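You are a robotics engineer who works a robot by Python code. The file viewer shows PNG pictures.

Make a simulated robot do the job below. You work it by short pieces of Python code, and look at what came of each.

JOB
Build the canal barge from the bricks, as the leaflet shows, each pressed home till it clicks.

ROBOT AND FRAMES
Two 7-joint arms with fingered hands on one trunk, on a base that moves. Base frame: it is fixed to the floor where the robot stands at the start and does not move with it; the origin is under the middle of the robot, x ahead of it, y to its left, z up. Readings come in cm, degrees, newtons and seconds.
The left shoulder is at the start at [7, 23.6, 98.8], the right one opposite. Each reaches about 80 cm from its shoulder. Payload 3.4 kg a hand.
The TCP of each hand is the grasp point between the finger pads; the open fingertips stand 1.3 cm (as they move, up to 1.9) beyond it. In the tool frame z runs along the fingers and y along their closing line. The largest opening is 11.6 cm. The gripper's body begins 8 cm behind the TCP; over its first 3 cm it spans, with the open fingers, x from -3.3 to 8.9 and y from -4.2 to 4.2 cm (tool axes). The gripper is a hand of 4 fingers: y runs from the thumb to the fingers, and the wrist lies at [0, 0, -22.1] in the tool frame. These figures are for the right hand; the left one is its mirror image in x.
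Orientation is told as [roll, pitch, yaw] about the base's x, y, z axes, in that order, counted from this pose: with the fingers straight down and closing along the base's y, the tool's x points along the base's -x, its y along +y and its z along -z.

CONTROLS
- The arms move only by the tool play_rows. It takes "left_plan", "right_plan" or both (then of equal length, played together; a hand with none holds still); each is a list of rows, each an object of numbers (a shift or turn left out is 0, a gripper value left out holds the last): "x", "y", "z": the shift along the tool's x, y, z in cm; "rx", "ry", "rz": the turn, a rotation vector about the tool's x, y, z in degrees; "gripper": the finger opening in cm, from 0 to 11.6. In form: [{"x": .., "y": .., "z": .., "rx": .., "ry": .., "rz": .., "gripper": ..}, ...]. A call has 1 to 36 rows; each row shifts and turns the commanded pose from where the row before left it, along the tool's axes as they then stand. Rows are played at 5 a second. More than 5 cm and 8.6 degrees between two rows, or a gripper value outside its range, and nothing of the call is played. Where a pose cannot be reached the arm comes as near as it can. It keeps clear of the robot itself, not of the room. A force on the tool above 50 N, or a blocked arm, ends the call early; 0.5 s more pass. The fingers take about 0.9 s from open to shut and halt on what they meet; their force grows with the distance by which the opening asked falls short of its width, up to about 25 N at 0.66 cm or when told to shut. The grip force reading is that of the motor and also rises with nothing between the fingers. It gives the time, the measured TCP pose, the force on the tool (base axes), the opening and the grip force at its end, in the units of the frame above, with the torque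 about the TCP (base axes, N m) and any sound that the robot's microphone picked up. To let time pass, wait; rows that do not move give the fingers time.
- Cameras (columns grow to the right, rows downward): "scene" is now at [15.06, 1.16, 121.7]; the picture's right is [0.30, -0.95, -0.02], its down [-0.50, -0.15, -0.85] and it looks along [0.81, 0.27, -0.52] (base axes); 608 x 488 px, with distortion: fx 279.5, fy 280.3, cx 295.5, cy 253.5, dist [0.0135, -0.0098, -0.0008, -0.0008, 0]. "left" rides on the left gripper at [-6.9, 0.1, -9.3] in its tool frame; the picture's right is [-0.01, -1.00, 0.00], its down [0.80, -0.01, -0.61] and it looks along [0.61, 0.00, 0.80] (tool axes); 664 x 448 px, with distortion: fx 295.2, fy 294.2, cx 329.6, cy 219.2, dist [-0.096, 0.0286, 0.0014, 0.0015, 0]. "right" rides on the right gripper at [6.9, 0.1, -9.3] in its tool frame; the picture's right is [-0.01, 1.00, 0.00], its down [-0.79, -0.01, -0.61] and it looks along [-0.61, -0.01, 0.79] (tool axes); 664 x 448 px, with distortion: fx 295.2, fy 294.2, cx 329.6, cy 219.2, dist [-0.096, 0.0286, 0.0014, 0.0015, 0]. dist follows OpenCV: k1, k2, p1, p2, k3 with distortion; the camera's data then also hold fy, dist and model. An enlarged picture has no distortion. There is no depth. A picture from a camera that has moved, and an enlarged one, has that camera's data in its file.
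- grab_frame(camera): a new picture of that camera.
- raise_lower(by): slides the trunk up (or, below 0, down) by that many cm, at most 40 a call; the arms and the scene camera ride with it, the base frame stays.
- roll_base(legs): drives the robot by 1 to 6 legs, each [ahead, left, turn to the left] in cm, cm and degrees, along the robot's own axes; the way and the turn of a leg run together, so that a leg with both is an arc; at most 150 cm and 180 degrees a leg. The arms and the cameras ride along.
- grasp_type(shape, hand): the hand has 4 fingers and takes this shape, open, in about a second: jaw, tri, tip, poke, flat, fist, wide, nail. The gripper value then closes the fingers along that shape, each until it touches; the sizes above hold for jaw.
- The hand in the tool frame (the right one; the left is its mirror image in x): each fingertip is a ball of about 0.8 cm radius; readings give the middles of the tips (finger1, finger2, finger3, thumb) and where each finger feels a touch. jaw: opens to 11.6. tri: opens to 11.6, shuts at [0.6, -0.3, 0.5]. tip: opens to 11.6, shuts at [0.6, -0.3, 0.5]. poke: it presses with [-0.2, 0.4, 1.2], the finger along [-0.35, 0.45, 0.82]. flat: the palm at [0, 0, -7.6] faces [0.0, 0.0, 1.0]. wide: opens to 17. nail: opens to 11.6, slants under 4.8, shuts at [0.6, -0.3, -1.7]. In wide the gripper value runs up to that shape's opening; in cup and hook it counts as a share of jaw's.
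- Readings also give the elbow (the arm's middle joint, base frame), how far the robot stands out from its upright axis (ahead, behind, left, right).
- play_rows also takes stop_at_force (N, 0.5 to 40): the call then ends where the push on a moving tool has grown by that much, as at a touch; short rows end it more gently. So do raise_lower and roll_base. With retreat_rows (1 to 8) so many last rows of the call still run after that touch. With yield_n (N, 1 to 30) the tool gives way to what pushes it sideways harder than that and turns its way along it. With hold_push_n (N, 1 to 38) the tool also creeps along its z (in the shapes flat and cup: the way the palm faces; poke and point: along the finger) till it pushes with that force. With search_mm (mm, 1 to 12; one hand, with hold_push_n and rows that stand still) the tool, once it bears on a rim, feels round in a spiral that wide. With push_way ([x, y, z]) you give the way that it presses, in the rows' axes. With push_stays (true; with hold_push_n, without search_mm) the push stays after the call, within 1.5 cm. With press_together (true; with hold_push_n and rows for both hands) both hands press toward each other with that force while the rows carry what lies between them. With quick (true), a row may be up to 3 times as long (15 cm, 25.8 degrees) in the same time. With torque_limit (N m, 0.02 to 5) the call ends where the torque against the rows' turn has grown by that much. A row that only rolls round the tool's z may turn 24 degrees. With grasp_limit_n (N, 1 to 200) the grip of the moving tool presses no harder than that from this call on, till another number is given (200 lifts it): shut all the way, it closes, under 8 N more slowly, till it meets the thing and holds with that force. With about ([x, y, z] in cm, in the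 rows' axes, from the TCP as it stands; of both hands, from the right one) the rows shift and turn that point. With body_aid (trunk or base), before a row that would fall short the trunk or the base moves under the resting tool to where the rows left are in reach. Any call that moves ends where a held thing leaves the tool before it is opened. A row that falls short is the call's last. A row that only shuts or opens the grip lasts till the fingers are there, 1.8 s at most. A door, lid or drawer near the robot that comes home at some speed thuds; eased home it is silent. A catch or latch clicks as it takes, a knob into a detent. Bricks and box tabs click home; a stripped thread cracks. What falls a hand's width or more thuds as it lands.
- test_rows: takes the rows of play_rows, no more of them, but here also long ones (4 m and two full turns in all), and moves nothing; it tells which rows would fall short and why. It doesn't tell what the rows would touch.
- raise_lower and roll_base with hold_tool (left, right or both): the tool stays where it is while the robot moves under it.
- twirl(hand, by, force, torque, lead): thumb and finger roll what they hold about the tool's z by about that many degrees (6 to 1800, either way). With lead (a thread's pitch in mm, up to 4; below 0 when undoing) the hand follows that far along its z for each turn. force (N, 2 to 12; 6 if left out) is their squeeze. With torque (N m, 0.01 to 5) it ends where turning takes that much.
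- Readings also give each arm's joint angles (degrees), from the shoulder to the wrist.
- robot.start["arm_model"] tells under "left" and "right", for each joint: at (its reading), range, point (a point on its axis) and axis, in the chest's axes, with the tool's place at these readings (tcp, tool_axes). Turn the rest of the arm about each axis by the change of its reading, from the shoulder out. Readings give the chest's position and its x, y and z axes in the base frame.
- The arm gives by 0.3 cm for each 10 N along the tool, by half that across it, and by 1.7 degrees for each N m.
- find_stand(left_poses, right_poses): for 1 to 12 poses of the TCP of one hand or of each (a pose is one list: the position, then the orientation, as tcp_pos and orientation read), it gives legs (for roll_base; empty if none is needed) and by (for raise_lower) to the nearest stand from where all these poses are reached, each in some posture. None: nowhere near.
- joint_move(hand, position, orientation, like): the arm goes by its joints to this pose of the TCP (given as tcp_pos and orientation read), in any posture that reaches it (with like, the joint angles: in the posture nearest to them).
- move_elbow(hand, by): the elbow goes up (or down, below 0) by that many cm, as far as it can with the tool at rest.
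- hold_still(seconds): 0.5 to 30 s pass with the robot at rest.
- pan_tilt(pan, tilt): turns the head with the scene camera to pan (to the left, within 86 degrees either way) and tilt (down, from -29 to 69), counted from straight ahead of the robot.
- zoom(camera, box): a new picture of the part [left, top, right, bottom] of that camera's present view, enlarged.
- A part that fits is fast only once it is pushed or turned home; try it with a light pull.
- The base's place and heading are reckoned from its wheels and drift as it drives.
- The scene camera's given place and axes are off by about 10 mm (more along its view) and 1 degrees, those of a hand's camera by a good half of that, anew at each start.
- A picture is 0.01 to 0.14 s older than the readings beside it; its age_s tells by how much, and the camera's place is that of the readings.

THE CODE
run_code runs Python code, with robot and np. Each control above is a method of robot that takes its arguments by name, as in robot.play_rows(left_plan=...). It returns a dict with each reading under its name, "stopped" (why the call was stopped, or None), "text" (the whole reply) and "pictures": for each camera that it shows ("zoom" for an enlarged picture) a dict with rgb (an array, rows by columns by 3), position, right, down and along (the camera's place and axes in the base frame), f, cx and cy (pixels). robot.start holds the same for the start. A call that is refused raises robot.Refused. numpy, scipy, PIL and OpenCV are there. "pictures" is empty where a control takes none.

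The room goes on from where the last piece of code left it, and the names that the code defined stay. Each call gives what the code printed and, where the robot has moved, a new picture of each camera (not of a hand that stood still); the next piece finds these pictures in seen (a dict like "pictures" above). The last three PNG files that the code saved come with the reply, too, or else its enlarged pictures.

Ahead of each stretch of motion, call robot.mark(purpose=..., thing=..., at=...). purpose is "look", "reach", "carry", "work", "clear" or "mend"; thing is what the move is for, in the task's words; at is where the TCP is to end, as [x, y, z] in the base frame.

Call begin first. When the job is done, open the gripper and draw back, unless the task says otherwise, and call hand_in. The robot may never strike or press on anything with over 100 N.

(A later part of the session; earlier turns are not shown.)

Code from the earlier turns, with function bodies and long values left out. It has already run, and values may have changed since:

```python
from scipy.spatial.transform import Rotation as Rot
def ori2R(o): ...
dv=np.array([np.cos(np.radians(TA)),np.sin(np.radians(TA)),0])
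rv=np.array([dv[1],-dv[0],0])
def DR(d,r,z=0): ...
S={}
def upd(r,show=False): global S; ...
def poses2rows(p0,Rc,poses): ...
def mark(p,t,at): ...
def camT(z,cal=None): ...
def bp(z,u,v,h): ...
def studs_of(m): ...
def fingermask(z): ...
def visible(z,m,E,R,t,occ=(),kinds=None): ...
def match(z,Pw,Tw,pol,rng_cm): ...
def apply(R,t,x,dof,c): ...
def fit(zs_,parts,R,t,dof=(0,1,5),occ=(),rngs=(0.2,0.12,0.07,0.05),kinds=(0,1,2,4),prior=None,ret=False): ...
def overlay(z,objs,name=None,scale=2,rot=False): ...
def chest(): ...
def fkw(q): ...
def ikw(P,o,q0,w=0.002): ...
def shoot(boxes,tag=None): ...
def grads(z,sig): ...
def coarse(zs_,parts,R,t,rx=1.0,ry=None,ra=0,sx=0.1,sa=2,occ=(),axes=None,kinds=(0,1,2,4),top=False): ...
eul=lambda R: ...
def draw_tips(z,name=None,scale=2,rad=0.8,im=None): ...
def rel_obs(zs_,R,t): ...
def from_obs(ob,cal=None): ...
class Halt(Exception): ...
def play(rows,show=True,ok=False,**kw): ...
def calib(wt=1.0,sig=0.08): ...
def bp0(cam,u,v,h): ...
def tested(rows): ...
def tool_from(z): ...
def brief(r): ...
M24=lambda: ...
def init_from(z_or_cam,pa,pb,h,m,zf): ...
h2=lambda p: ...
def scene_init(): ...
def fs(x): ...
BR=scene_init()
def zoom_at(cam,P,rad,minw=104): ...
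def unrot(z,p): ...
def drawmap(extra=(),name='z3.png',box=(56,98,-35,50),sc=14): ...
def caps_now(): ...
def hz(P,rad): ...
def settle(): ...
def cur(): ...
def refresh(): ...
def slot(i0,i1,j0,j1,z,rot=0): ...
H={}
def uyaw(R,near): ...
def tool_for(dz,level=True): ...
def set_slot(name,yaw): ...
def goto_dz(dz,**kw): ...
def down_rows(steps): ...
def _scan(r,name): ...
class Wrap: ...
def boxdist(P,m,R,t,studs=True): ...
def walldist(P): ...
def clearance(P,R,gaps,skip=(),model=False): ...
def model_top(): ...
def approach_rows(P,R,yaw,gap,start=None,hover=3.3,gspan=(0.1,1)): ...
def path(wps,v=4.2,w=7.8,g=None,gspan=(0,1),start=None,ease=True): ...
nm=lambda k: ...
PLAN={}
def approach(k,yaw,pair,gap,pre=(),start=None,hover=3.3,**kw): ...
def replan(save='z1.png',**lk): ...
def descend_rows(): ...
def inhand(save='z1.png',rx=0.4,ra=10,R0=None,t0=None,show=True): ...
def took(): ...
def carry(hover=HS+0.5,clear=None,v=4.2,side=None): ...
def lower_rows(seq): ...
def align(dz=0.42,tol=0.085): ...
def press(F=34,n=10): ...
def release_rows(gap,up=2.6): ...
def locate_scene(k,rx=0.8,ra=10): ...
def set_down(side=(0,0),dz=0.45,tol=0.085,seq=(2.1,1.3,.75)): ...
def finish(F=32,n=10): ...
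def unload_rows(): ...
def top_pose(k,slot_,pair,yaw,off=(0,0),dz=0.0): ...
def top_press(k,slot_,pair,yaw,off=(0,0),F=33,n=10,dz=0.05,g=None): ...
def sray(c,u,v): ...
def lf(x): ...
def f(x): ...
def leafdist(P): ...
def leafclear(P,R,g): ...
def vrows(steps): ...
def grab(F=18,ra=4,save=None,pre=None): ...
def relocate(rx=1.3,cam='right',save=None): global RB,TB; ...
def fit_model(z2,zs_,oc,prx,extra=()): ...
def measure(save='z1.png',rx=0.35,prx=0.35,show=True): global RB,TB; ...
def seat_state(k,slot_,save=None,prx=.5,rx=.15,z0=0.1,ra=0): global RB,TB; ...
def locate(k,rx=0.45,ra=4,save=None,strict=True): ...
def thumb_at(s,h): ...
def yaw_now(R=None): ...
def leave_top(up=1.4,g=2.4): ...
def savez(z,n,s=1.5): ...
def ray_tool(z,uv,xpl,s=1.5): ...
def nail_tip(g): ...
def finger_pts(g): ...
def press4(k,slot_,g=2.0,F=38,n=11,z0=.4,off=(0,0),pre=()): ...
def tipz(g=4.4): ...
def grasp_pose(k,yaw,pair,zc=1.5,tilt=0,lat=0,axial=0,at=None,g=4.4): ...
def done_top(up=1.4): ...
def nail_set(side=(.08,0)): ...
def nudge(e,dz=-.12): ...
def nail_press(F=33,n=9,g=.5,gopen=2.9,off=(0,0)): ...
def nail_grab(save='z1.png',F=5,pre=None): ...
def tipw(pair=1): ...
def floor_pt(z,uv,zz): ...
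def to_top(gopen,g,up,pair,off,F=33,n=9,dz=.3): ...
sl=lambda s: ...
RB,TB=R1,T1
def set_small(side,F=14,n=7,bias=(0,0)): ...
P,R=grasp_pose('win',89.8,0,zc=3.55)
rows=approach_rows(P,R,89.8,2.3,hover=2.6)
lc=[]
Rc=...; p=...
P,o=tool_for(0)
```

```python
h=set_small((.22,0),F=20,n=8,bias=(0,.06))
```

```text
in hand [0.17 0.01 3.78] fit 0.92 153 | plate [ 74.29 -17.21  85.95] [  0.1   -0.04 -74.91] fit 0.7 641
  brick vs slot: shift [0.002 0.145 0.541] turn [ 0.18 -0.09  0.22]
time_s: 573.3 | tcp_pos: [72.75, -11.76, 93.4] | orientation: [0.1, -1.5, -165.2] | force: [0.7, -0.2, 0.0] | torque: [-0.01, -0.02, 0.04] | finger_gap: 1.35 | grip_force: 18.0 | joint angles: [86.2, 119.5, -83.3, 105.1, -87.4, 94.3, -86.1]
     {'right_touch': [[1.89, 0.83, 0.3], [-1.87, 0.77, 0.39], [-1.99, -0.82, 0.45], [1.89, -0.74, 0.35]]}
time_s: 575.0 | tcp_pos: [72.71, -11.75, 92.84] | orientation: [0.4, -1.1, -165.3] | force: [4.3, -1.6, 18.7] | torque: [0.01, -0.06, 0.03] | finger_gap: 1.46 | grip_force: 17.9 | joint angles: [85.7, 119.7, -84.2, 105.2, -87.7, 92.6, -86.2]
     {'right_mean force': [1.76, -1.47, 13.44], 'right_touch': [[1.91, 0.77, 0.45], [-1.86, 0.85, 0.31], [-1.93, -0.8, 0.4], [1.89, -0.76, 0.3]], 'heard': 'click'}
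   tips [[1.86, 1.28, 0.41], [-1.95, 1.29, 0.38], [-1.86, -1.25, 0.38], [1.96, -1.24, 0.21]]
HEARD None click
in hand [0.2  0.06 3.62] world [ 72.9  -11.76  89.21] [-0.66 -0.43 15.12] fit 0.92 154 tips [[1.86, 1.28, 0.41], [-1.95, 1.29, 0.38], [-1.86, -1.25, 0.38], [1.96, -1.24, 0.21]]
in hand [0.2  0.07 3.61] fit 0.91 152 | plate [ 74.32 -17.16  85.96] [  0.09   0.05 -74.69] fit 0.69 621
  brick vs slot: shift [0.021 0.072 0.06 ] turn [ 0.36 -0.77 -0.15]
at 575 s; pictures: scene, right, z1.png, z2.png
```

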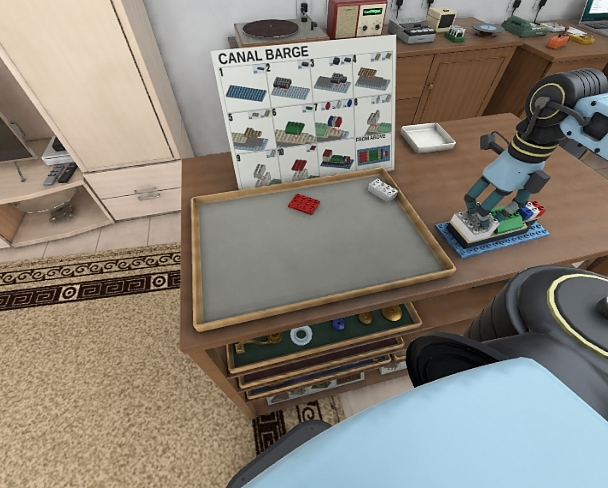

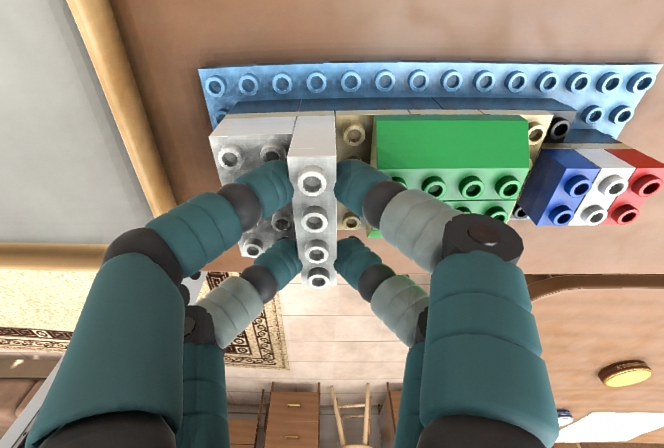

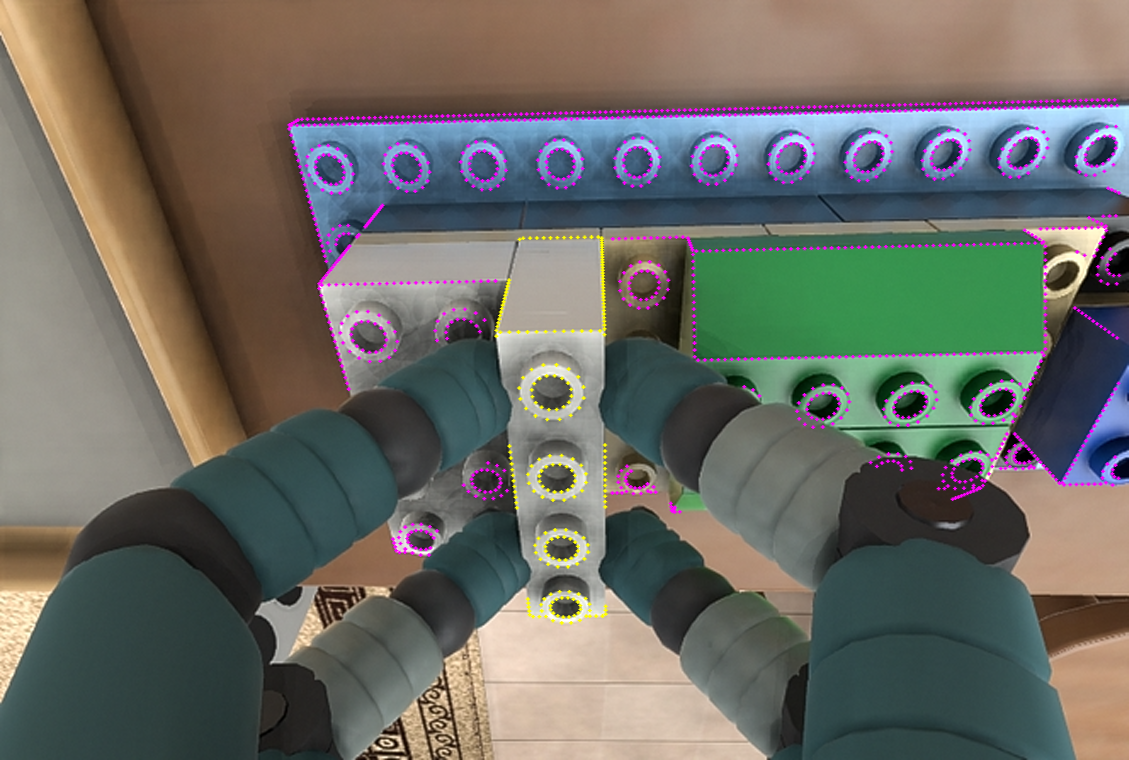

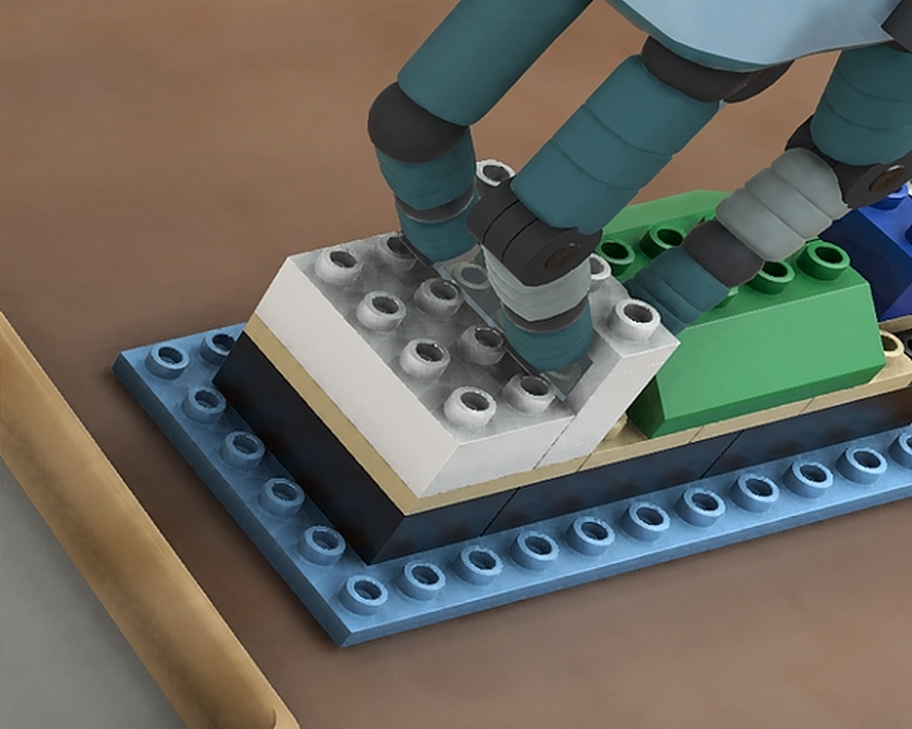

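```python
release_rows(2.4,up=2.6)
approach('w2',131,1,7.1,zc=1.55);replan()
print(clearance(PLAN['P'],ori2R(PLAN['o']),[7.1,4,0],skip=('w2',)))
```

```text
built WIN 18
time_s: 577.2 | tcp_pos: [72.78, -11.76, 95.53] | orientation: [0.3, -1.6, -165.2] | force: [0.6, -0.1, -0.3] | torque: [0.01, 0.01, -0.01] | finger_gap: 2.4 | grip_force: 0.1 | joint angles: [85.3, 119.2, -79.2, 104.5, -86.2, 97.3, -86.1]
time_s: 580.7 | tcp_pos: [85.44, 6.24, 91.86] | orientation: [-0.2, 0.0, 131.1] | force: [0.1, 0.1, 0.0] | torque: [0.03, -0.01, 0.01] | finger_gap: 7.05 | grip_force: 0.0 | joint angles: [77.6, 81.2, -73.9, 85.8, -92.1, 93.4, -3.8]
located w2 [87.035  4.641 86.502] -139.57 moved [ 0.02 -0.12  0.1 ] 0.91 284
clearance {'wall': 0.23, 'w2': 0.38}
{'wall': 0.23, 'w2': 0.38}
at 581 s; pictures: scene, right, left, z1.png
```

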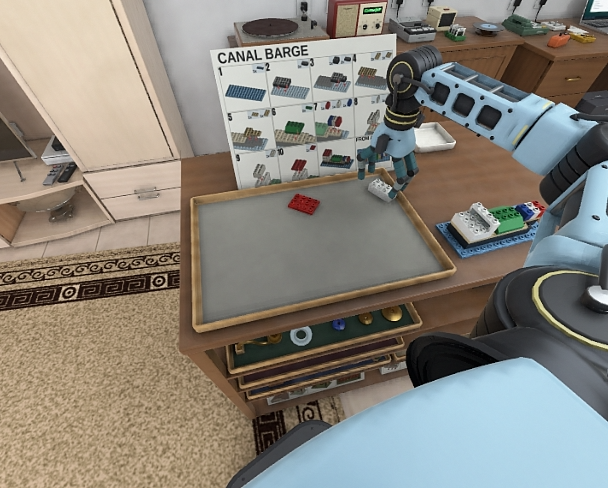

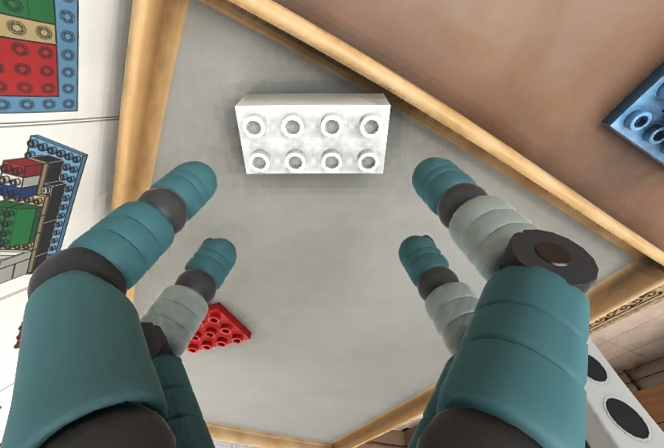

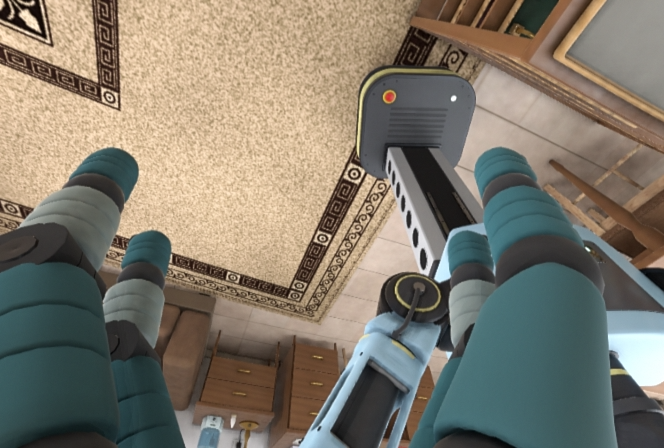

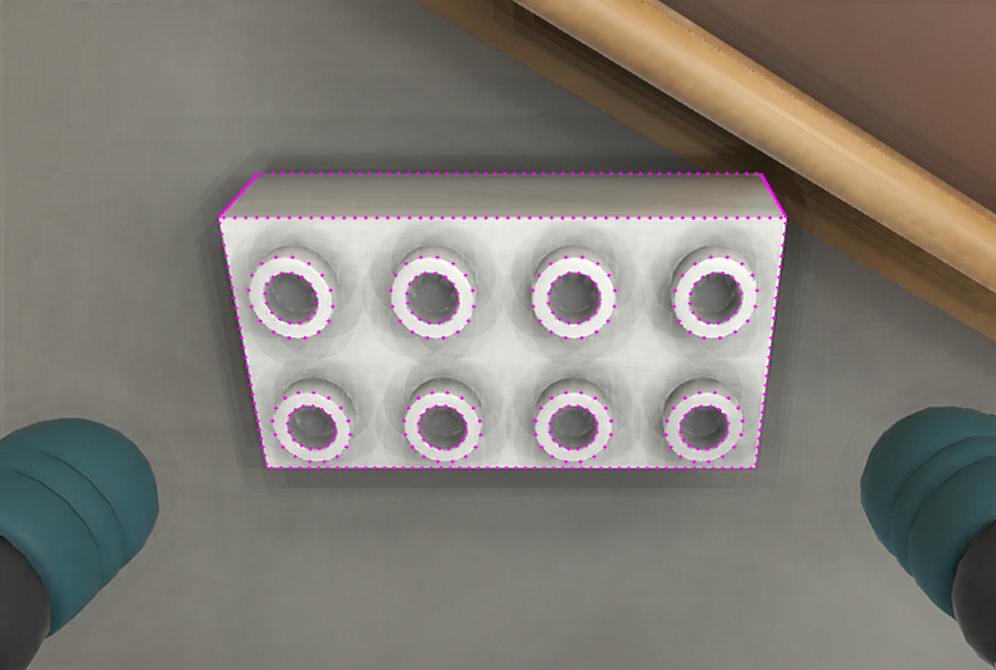

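```python
ZW1=robot.zoom(camera='right',box=[400,60,640,300])['pictures']['zoom'];ZW1['cam']='right';savez(ZW1,'z2.png')
grab(F=24,pre=5.6,save='z1.png')
```

```text
time_s: 583.4 | tcp_pos: [85.9, 6.2, 88.92] | orientation: [-0.1, -0.1, 130.7] | force: [0.2, 0.1, 0.2] | torque: [-0.04, 0.01, 0.02] | finger_gap: 4.42 | grip_force: 24.2 | joint angles: [75.1, 80.3, -76.7, 84.1, -92.2, 88.1, -4.2]
     {'right_touch': [[1.92, 3.3, 0.46], None, None, [1.91, -2.99, 0.35]]}
in hand [1.85 0.15 2.01] world [86.92  4.68 86.75] [   0.9     0.17 -139.66] fit 0.89 252 tips [[1.88, 3.84, 0.49], [-1.89, 0.5, -0.24], [-1.94, -0.64, -0.19], [1.84, -3.51, 0.4]]
at 583 s; pictures: scene, right, z2.png, z1.png
```

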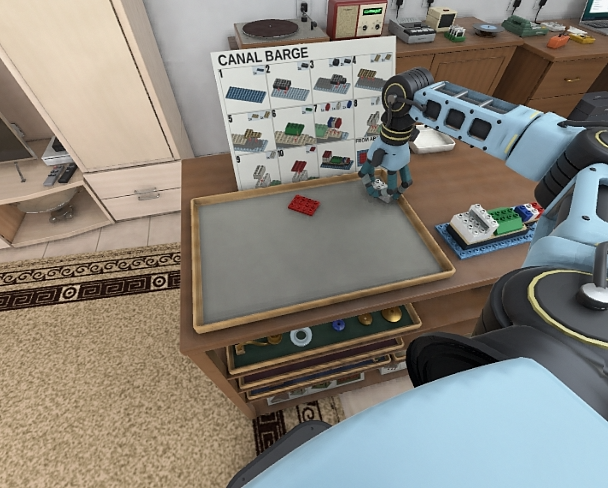

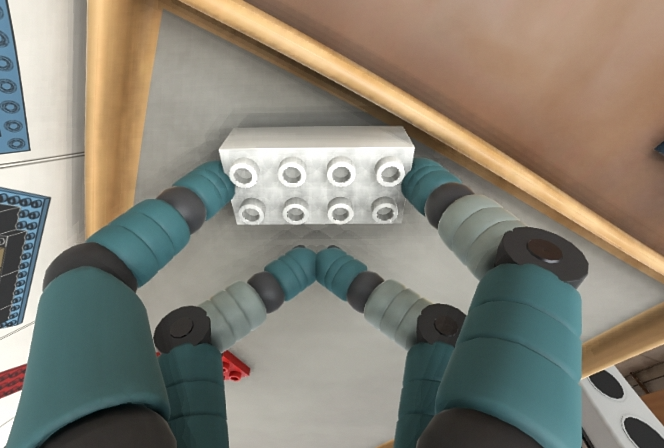

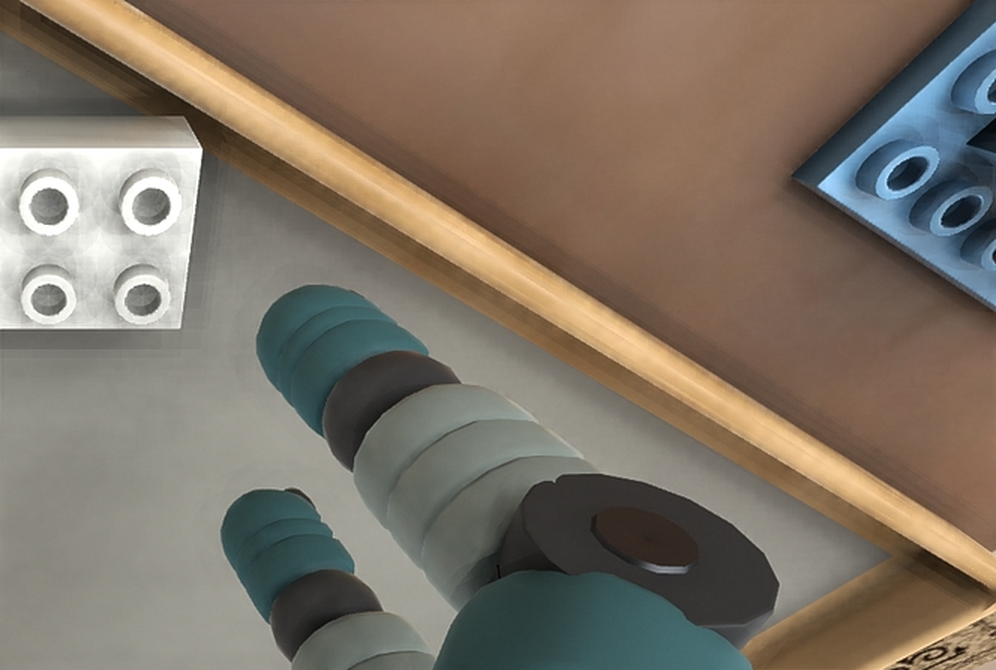

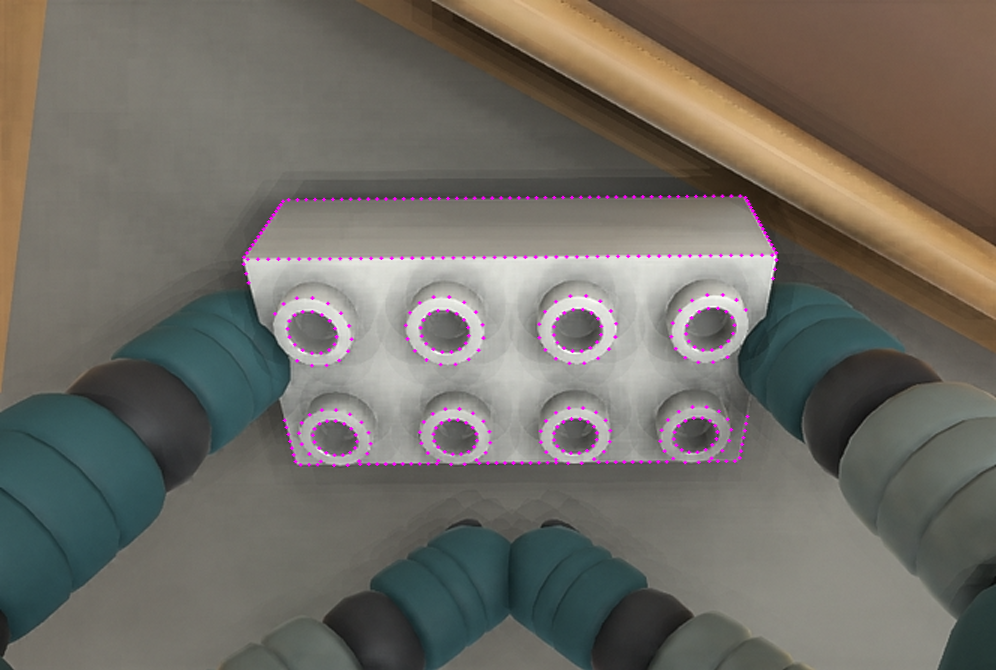

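```python
set_slot('W2',106);P,o=tool_for(0);print(P,o,clearance(P,ori2R(o),[6.0,7.2],model=True))
carry(hover=2.6,side=(-.3,0,0),clear=93.9)
inhand(save=None,ra=2);relocate(1.1);measure()
```

```text
[71.856 -7.66  93.125] [  0.008  -0.969 105.606] {'built17': 0.69, 'built18': 0.81, 'built7': 2.4, 'built3': 3.02}
time_s: 586.8 | tcp_pos: [71.93, -7.4, 95.82] | orientation: [0.0, -1.0, 105.7] | force: [-0.8, -0.6, 0.0] | torque: [0.0, 0.02, 0.0] | finger_gap: 4.4 | grip_force: 24.6 | joint angles: [87.9, 119.4, -79.6, 112.3, -84.7, 97.3, 10.7]
     {'right_touch': [[1.91, 3.29, 0.49], None, None, [2.01, -2.98, 0.3]]}
in hand [1.86 0.15 2.01] world [72.26 -9.24 93.89] [  -0.08    0.02 -164.63] fit 0.86 243 tips [[1.88, 3.84, 0.49], [-1.89, 0.5, -0.24], [-1.94, -0.64, -0.19], [1.84, -3.51, 0.4]]
plate by right [ 74.25 -17.35  86.14] [ -0.11  -0.37 -74.78] moved [-0.06 -0.2   0.18] 0.73 0.73 280
in hand [1.86 0.15 2.01] fit 0.88 251 | plate [ 74.25 -17.36  86.15] [ -0.11  -0.49 -74.79] fit 0.77 430
  brick vs slot: shift [-0.295  0.191  2.693] turn [0.12 0.57 0.17]
at 587 s; pictures: scene, right, left, z1.png
```

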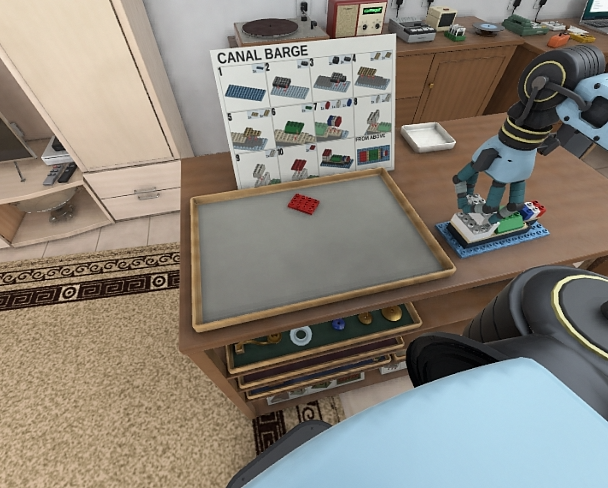

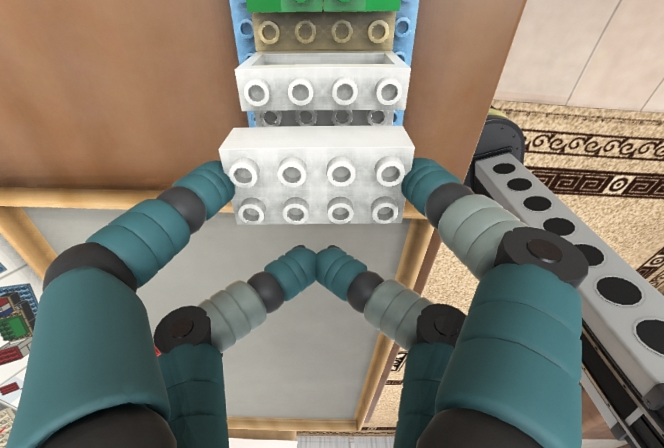

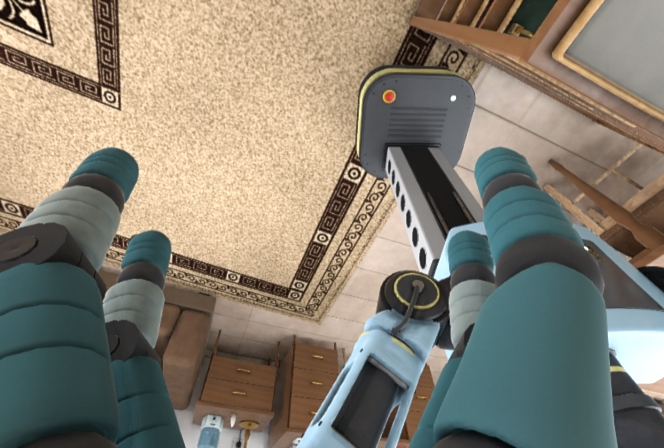

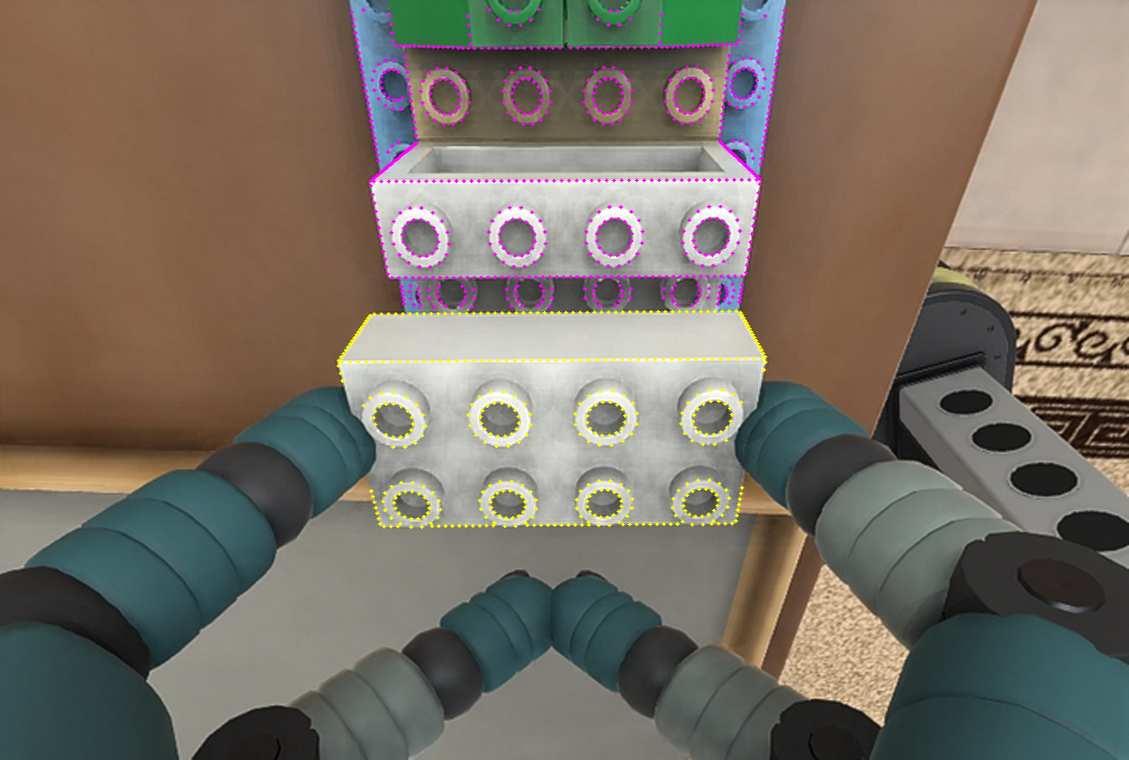

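```python
h=set_small((-.2,0),F=31,n=10,bias=(0,0))
```

```text
in hand [1.86 0.15 2.  ] fit 0.88 250 | plate [ 74.18 -17.42  86.1 ] [ -0.05  -0.62 -74.86] fit 0.79 346
  brick vs slot: shift [-0.107  0.079  0.776] turn [-0.14  0.25  0.25]
time_s: 588.7 | tcp_pos: [71.68, -7.78, 93.52] | orientation: [0.2, -0.1, 105.1] | force: [-0.2, 1.0, -0.6] | torque: [0.02, -0.07, -0.04] | finger_gap: 4.4 | grip_force: 24.0 | joint angles: [86.4, 120.4, -82.9, 113.4, -86.6, 92.9, 11.0]
     {'right_touch': [[1.85, 3.36, 0.52], None, None, [1.84, -3.02, 0.38]]}
time_s: 591.1 | tcp_pos: [71.68, -7.64, 92.67] | orientation: [-0.4, 1.2, 105.3] | force: [4.2, -2.0, 28.6] | torque: [-0.56, -0.12, 0.07] | finger_gap: 4.41 | grip_force: 23.5 | joint angles: [85.4, 120.4, -83.9, 114.0, -88.0, 90.8, 11.4]
     {'right_mean force': [2.56, -1.38, 21.55], 'right_touch': [[1.93, 3.31, 0.38], None, None, [1.9, -3.06, 0.44]], 'heard': 'click'}
   tips [[1.95, 3.77, 0.37], [-1.89, 0.5, -0.24], [-1.94, -0.64, -0.19], [1.84, -3.51, 0.4]]
HEARD None click
in hand [1.83 0.14 1.74] world [72.08 -9.54 91.1 ] [   0.01   -0.02 -165.12] fit 0.89 257 tips [[1.95, 3.77, 0.37], [-1.89, 0.5, -0.24], [-1.94, -0.64, -0.19], [1.84, -3.51, 0.4]]
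in hand [1.83 0.14 1.74] fit 0.84 247 | plate [ 74.14 -17.32  86.04] [  0.04  -0.56 -75.23] fit 0.79 360
  brick vs slot: shift [ 0.006 -0.013  0.024] turn [-0.11  0.55  0.15]
at 591 s; pictures: scene, right, left, z1.png, z2.png
```

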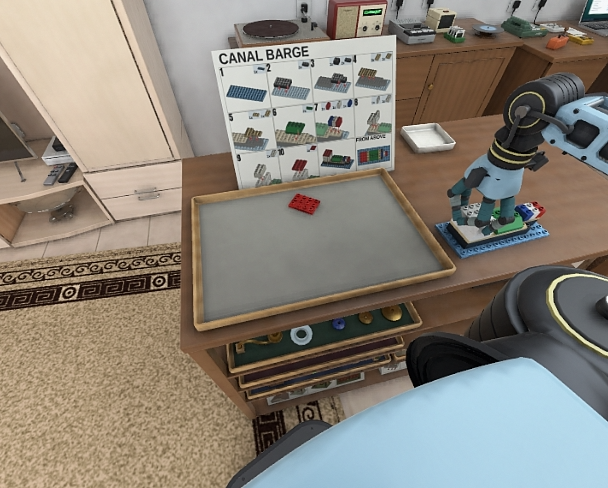

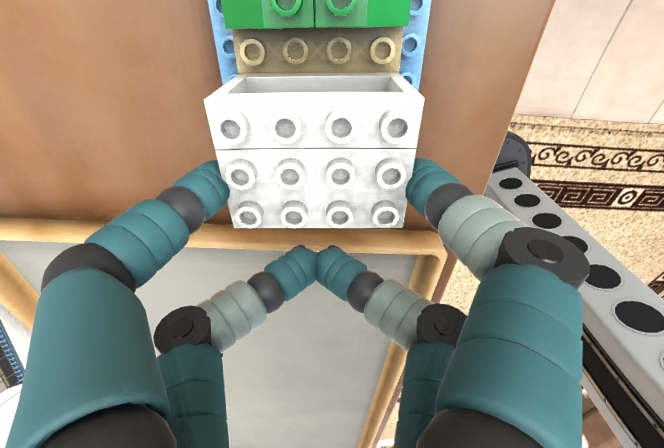

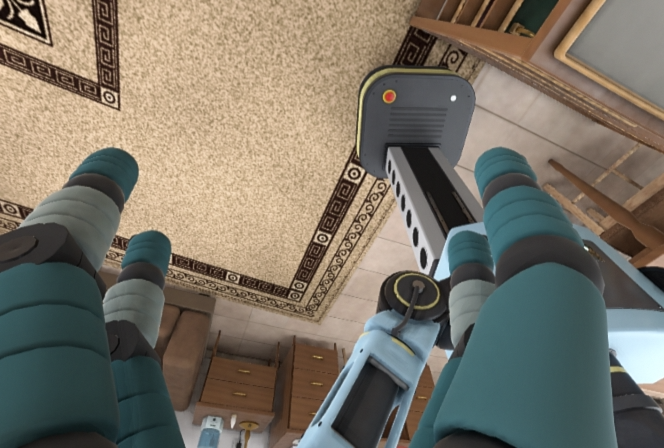

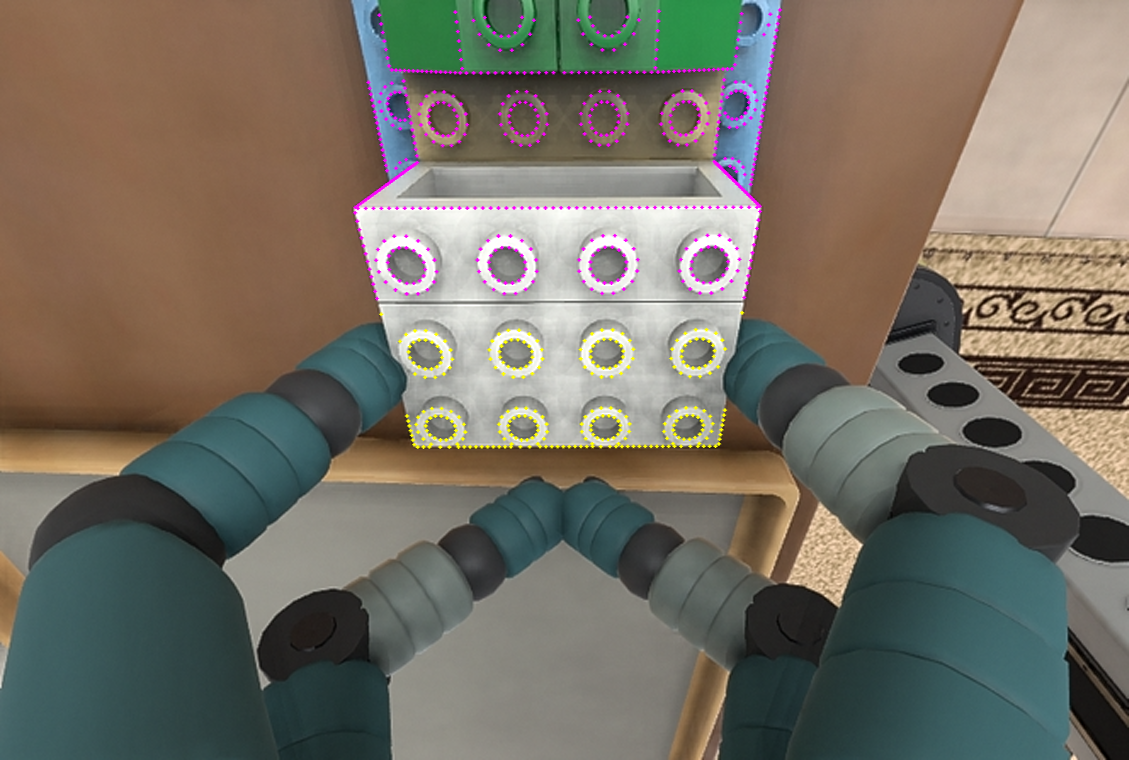

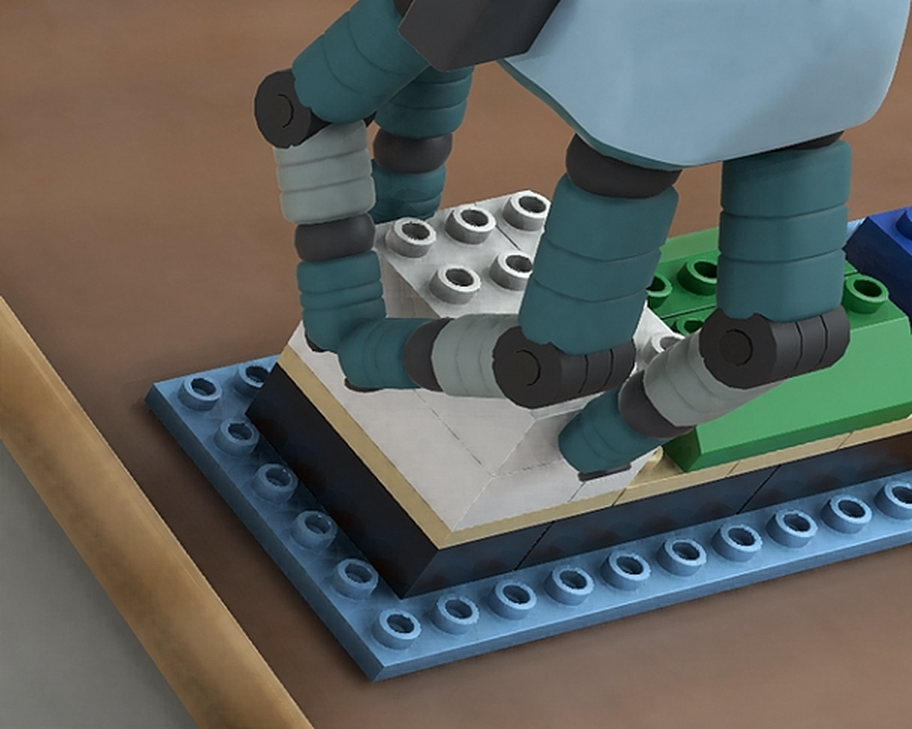

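```python
settle();ZW2=robot.zoom(camera='right',box=[0,170,220,320])['pictures']['zoom'];ZW2['cam']='right';savez(ZW2,'z1.png')
ZS=zoom_at('scene',DR(80,18,88),8);savez(ZS,'z2.png')
```

```text
at 591 s; pictures: z1.png, z2.png
```

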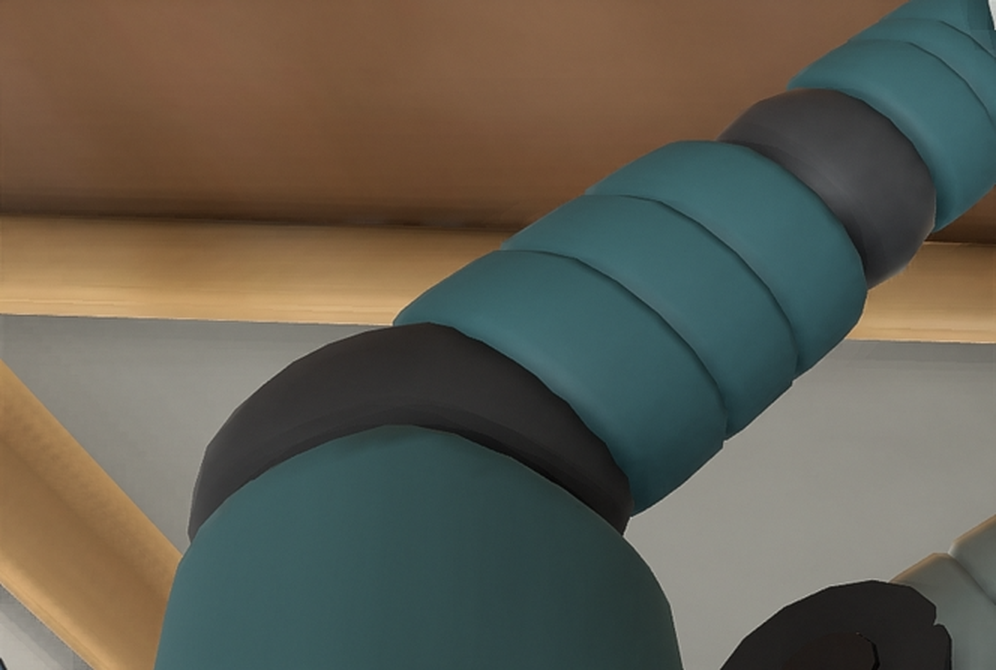

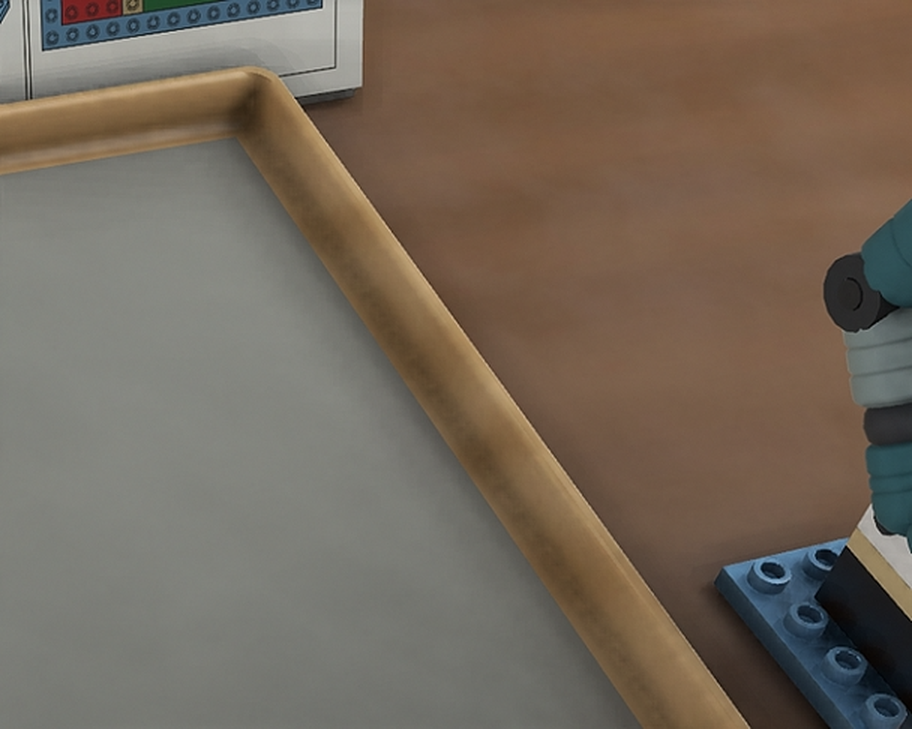

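```python
def show(nmz,z,pts):
    for q in pts:
        print(nmz,q,[tuple(np.round([bp(z,q[0]/1.5,q[1]/1.5,h)@dv,bp(z,q[0]/1.5,q[1]/1.5,h)@rv],2).tolist()) for h in(86.45,88.0,88.5)])
    print('   cam',np.round([camT(z)[1]@dv,camT(z)[1]@rv,camT(z)[1][2]],1))
show('W1 outer',ZW1,[(125,0),(560,283),(996,555)]);show('W1 beadin',ZW1,[(22,0),(500,300),(930,553)]);show('W1 foot',ZW1,[(0,32),(450,297),(890,555)])
show('W2 top',ZW2,[(10,315),(380,325),(900,341)]);show('W2 foot',ZW2,[(10,214),(480,229),(980,243)])
show('S top',ZS,[(400,245),(560,465),(745,725)]);show('S foot',ZS,[(330,278),(480,495),(637,725)])
print('model corner by scene',bp(ZS,722/1.5,568/1.5,86.6)@rv,'by hand',(TB+RB@[-11.2,4.8,0])@rv,bp(ZS,722/1.5,568/1.5,86.6)@dv,(TB+RB@[-11.2,4.8,0])@dv)
```

```text
W1 outer (125, 0) [(85.57, 18.94), (85.79, 19.04), (85.85, 19.07)]
W1 outer (560, 283) [(75.27, 18.75), (76.62, 18.86), (77.05, 18.9)]
W1 outer (996, 555) [(58.76, 18.65), (61.92, 18.78), (62.94, 18.82)]
   cam [ 87.5  19.8 100.5]
W1 beadin (22, 0) [(87.05, 18.18), (87.1, 18.36), (87.11, 18.42)]
W1 beadin (500, 300) [(76.05, 17.92), (77.31, 18.13), (77.71, 18.2)]
W1 beadin (930, 553) [(60.38, 17.89), (63.36, 18.1), (64.33, 18.17)]
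   cam [ 87.5  19.8 100.5]
W1 foot (0, 32) [(87.16, 17.6), (87.2, 17.84), (87.21, 17.92)]
W1 foot (450, 297) [(77.0, 17.5), (78.15, 17.75), (78.53, 17.84)]
W1 foot (890, 555) [(61.23, 17.37), (64.12, 17.64), (65.05, 17.72)]
   cam [ 87.5  19.8 100.5]
W2 top (10, 315) [(91.76, 16.96), (89.32, 18.35), (88.53, 18.8)]
W2 top (380, 325) [(85.56, 16.91), (83.75, 18.32), (83.17, 18.77)]
W2 top (900, 341) [(76.74, 16.81), (75.83, 18.22), (75.53, 18.68)]
   cam [ 67.8  30.7 101.7]
W2 foot (10, 214) [(90.3, 19.11), (88.01, 20.29), (87.27, 20.67)]
W2 foot (480, 229) [(82.92, 19.03), (81.38, 20.22), (80.88, 20.6)]
W2 foot (980, 243) [(74.93, 18.98), (74.2, 20.17), (73.96, 20.56)]
   cam [ 67.8  30.7 101.7]
S top (400, 245) [(86.7, 20.15), (85.09, 18.86), (84.57, 18.44)]
S top (560, 465) [(77.32, 20.16), (76.02, 18.87), (75.6, 18.45)]
S top (745, 725) [(67.98, 20.08), (66.98, 18.78), (66.66, 18.37)]
   cam [ 37.8 -19.  133.4]
S foot (330, 278) [(85.86, 17.53), (84.28, 16.32), (83.76, 15.93)]
S foot (480, 495) [(76.82, 17.54), (75.53, 16.33), (75.12, 15.94)]
S foot (637, 725) [(68.63, 17.5), (67.61, 16.29), (67.28, 15.9)]
   cam [ 37.8 -19.  133.4]
model corner by scene 22.225696925059413 by hand 22.209474593012153 72.748182175901 72.79756772326954
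at 591 s; pictures: none, as the robot has not moved
```

```python
release_rows(7.2,up=2.8)
r=upd(robot.grasp_type(shape='nail',hand='right'))
k='r34';yaw=(eul(BR[k][0])[2]-90)%180;print(yaw)
PLAN.clear();PLAN.update(k=k,dyaw=yaw-eul(BR[k][0])[2],yaw=yaw,pair=0,gap=2.0,kw=dict(zc=1.52,g=2.0))
P,R=grasp_pose(k,yaw,0,zc=1.52,g=2.0);mark('reach',nm(k),P);print(P,leafclear(P,R,4.8))
p,Rc=cur();u=P-p;u[2]=0;L=np.linalg.norm(u);u/=L;o0=yaw_now()[2]
rows=path([(p+u*6+[0,0,-.2],o0+(yaw-o0)*.15),(np.r_[(P-u*5)[:2],90.2],o0+(yaw-o0)*.92),(P+[0,0,1.6],yaw)],g=2.0,gspan=(.05,1))
play(tested(rows),grasp_limit_n=200);replan(strict=False);print(S['right_fingertips'])
```

```text
built W2 19
time_s: 593.4 | tcp_pos: [71.82, -7.69, 95.26] | orientation: [0.2, -0.2, 105.3] | force: [-0.3, 0.0, 0.2] | torque: [0.0, 0.02, 0.01] | finger_gap: 7.2 | grip_force: 0.0 | joint angles: [85.3, 119.9, -78.9, 112.7, -84.9, 95.5, 11.0]
152.97
[83.326 24.359 86.34 ] 3.14
time_s: 598.0 | tcp_pos: [83.27, 24.3, 87.97] | orientation: [-0.1, 0.1, 152.7] | force: [0.7, -0.3, 0.6] | torque: [-0.01, 0.0, 0.01] | finger_gap: 1.98 | grip_force: 0.0 | joint angles: [81.1, 57.6, -82.3, 84.0, -94.8, 89.5, -3.7]
located r34 [83.521 24.147 86.475] -117.31 moved [ 0.2  -0.21  0.08] 0.84 229
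clearance {'r34': -0.23, 'wall': 2.52}
[[1.85, 1.86, -1.71], [-1.89, 1.83, -1.69], [-1.91, -1.78, -1.72], [1.84, -1.77, -1.7]]
at 598 s; pictures: scene, right, left, z1.png
```

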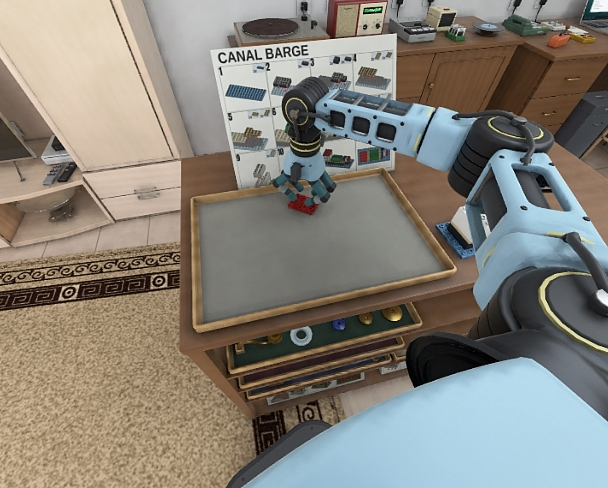

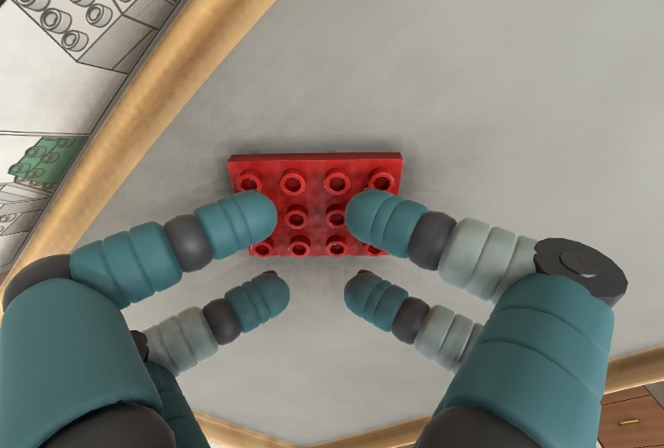

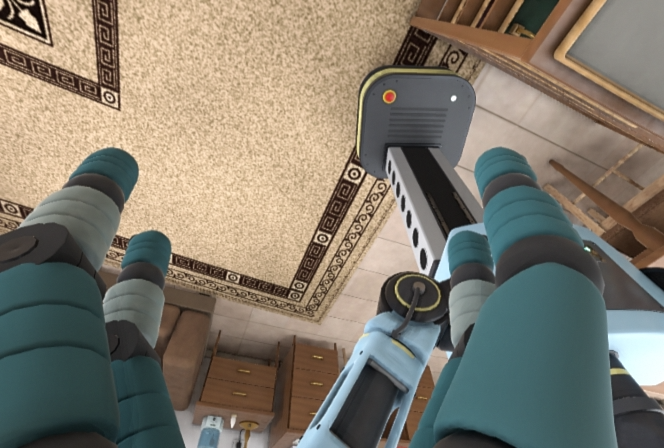

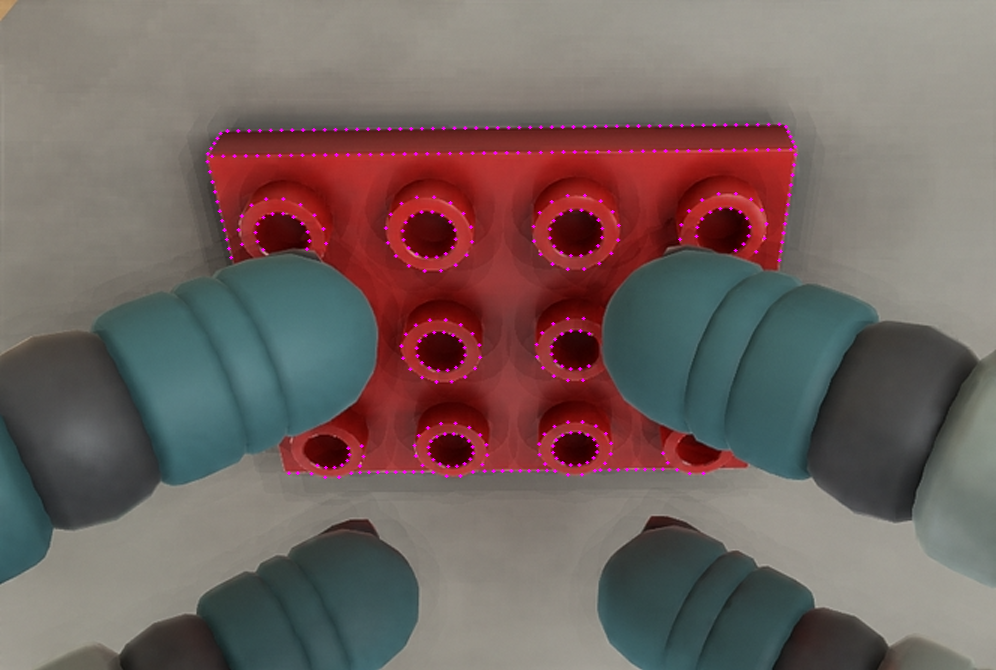

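```python
Rw,cw=BR[k];Rt=ori2R(PLAN['o']);tgt=np.array([.05,0,-.04]);P=cw-Rt@tgt;p,R=cur()
play(poses2rows(p,R,[(P+[0,0,1.0],Rt,1.7),(P+[0,0,.55],Rt,None),(P+[0,0,.42],Rt,None)]),show=False)
settle();p,R=cur();Rw,cw=locate(k,rx=.2,ra=0);print('plate in tool',R.T@(cw-p));P=cw-Rt@tgt
r=play(poses2rows(p,R,[(P+[0,0,.25],Rt,None),(P,Rt,None),(P,Rt,None)]));print(r['right_fingertips'])
settle();p,R=cur();BR.pop(k);H.clear();H.update(k=k,R=R.T@Rw,t=R.T@(cw-p));inhand(save=None,ra=0,rx=.15)
d=H['t']-tgt;rows=[dict(z=float(d[2])),dict()] if abs(d[2])>.06 else []
r=play(rows+[dict(gripper=0),dict(),dict()],grasp_limit_n=4);inhand(ra=2,rx=.2)
```

```text
located r34 [83.543 24.129 86.448] -117.3 moved [ 0.02 -0.02 -0.03] 0.77 183
plate in tool [ 0.025 -0.042  0.457]
time_s: 599.6 | tcp_pos: [83.36, 24.16, 86.53] | orientation: [-0.1, 0.1, 152.7] | force: [0.4, 0.2, 2.1] | torque: [-0.04, 0.03, 0.01] | finger_gap: 1.67 | grip_force: 0.0 | joint angles: [79.7, 57.4, -82.8, 83.4, -95.4, 87.7, -4.1]
     {'right_touch': [[1.7, 2.02, -1.01], [-1.67, 1.9, -1.01], None, None]}
[[1.9, 1.68, -1.67], [-2.0, 1.66, -1.81], [-1.9, -1.69, -1.66], [1.95, -1.58, -1.72]]
in hand [ 0.02 -0.01  0.06] world [83.42 24.13 86.52] [  -0.07    0.01 -117.28] fit 0.77 172 tips [[1.9, 1.68, -1.67], [-2.0, 1.66, -1.81], [-1.9, -1.69, -1.66], [1.95, -1.58, -1.72]]
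time_s: 600.8 | tcp_pos: [83.34, 24.13, 86.55] | orientation: [-0.1, 0.1, 152.7] | force: [0.7, -0.2, 5.8] | torque: [0.01, 0.04, 0.02] | finger_gap: 1.33 | grip_force: 4.3 | joint angles: [79.6, 57.5, -82.8, 83.3, -95.3, 87.7, -4.2]
     {'right_mean force': [1.0, 0.95, 4.7], 'right_touch': [[1.58, 1.26, -0.94], [-1.71, 1.17, -0.87], [-1.64, -1.13, -0.99], [1.66, -1.23, -0.93]]}
in hand [0.02 0.02 0.07] world [83.37 24.08 86.53] [  -0.32   -0.02 -117.52] fit 0.77 145 tips [[1.92, 1.42, -1.7], [-1.92, 1.54, -1.68], [-1.93, -1.53, -1.68], [1.89, -1.46, -1.67]]
at 601 s; pictures: scene, right, z1.png
```

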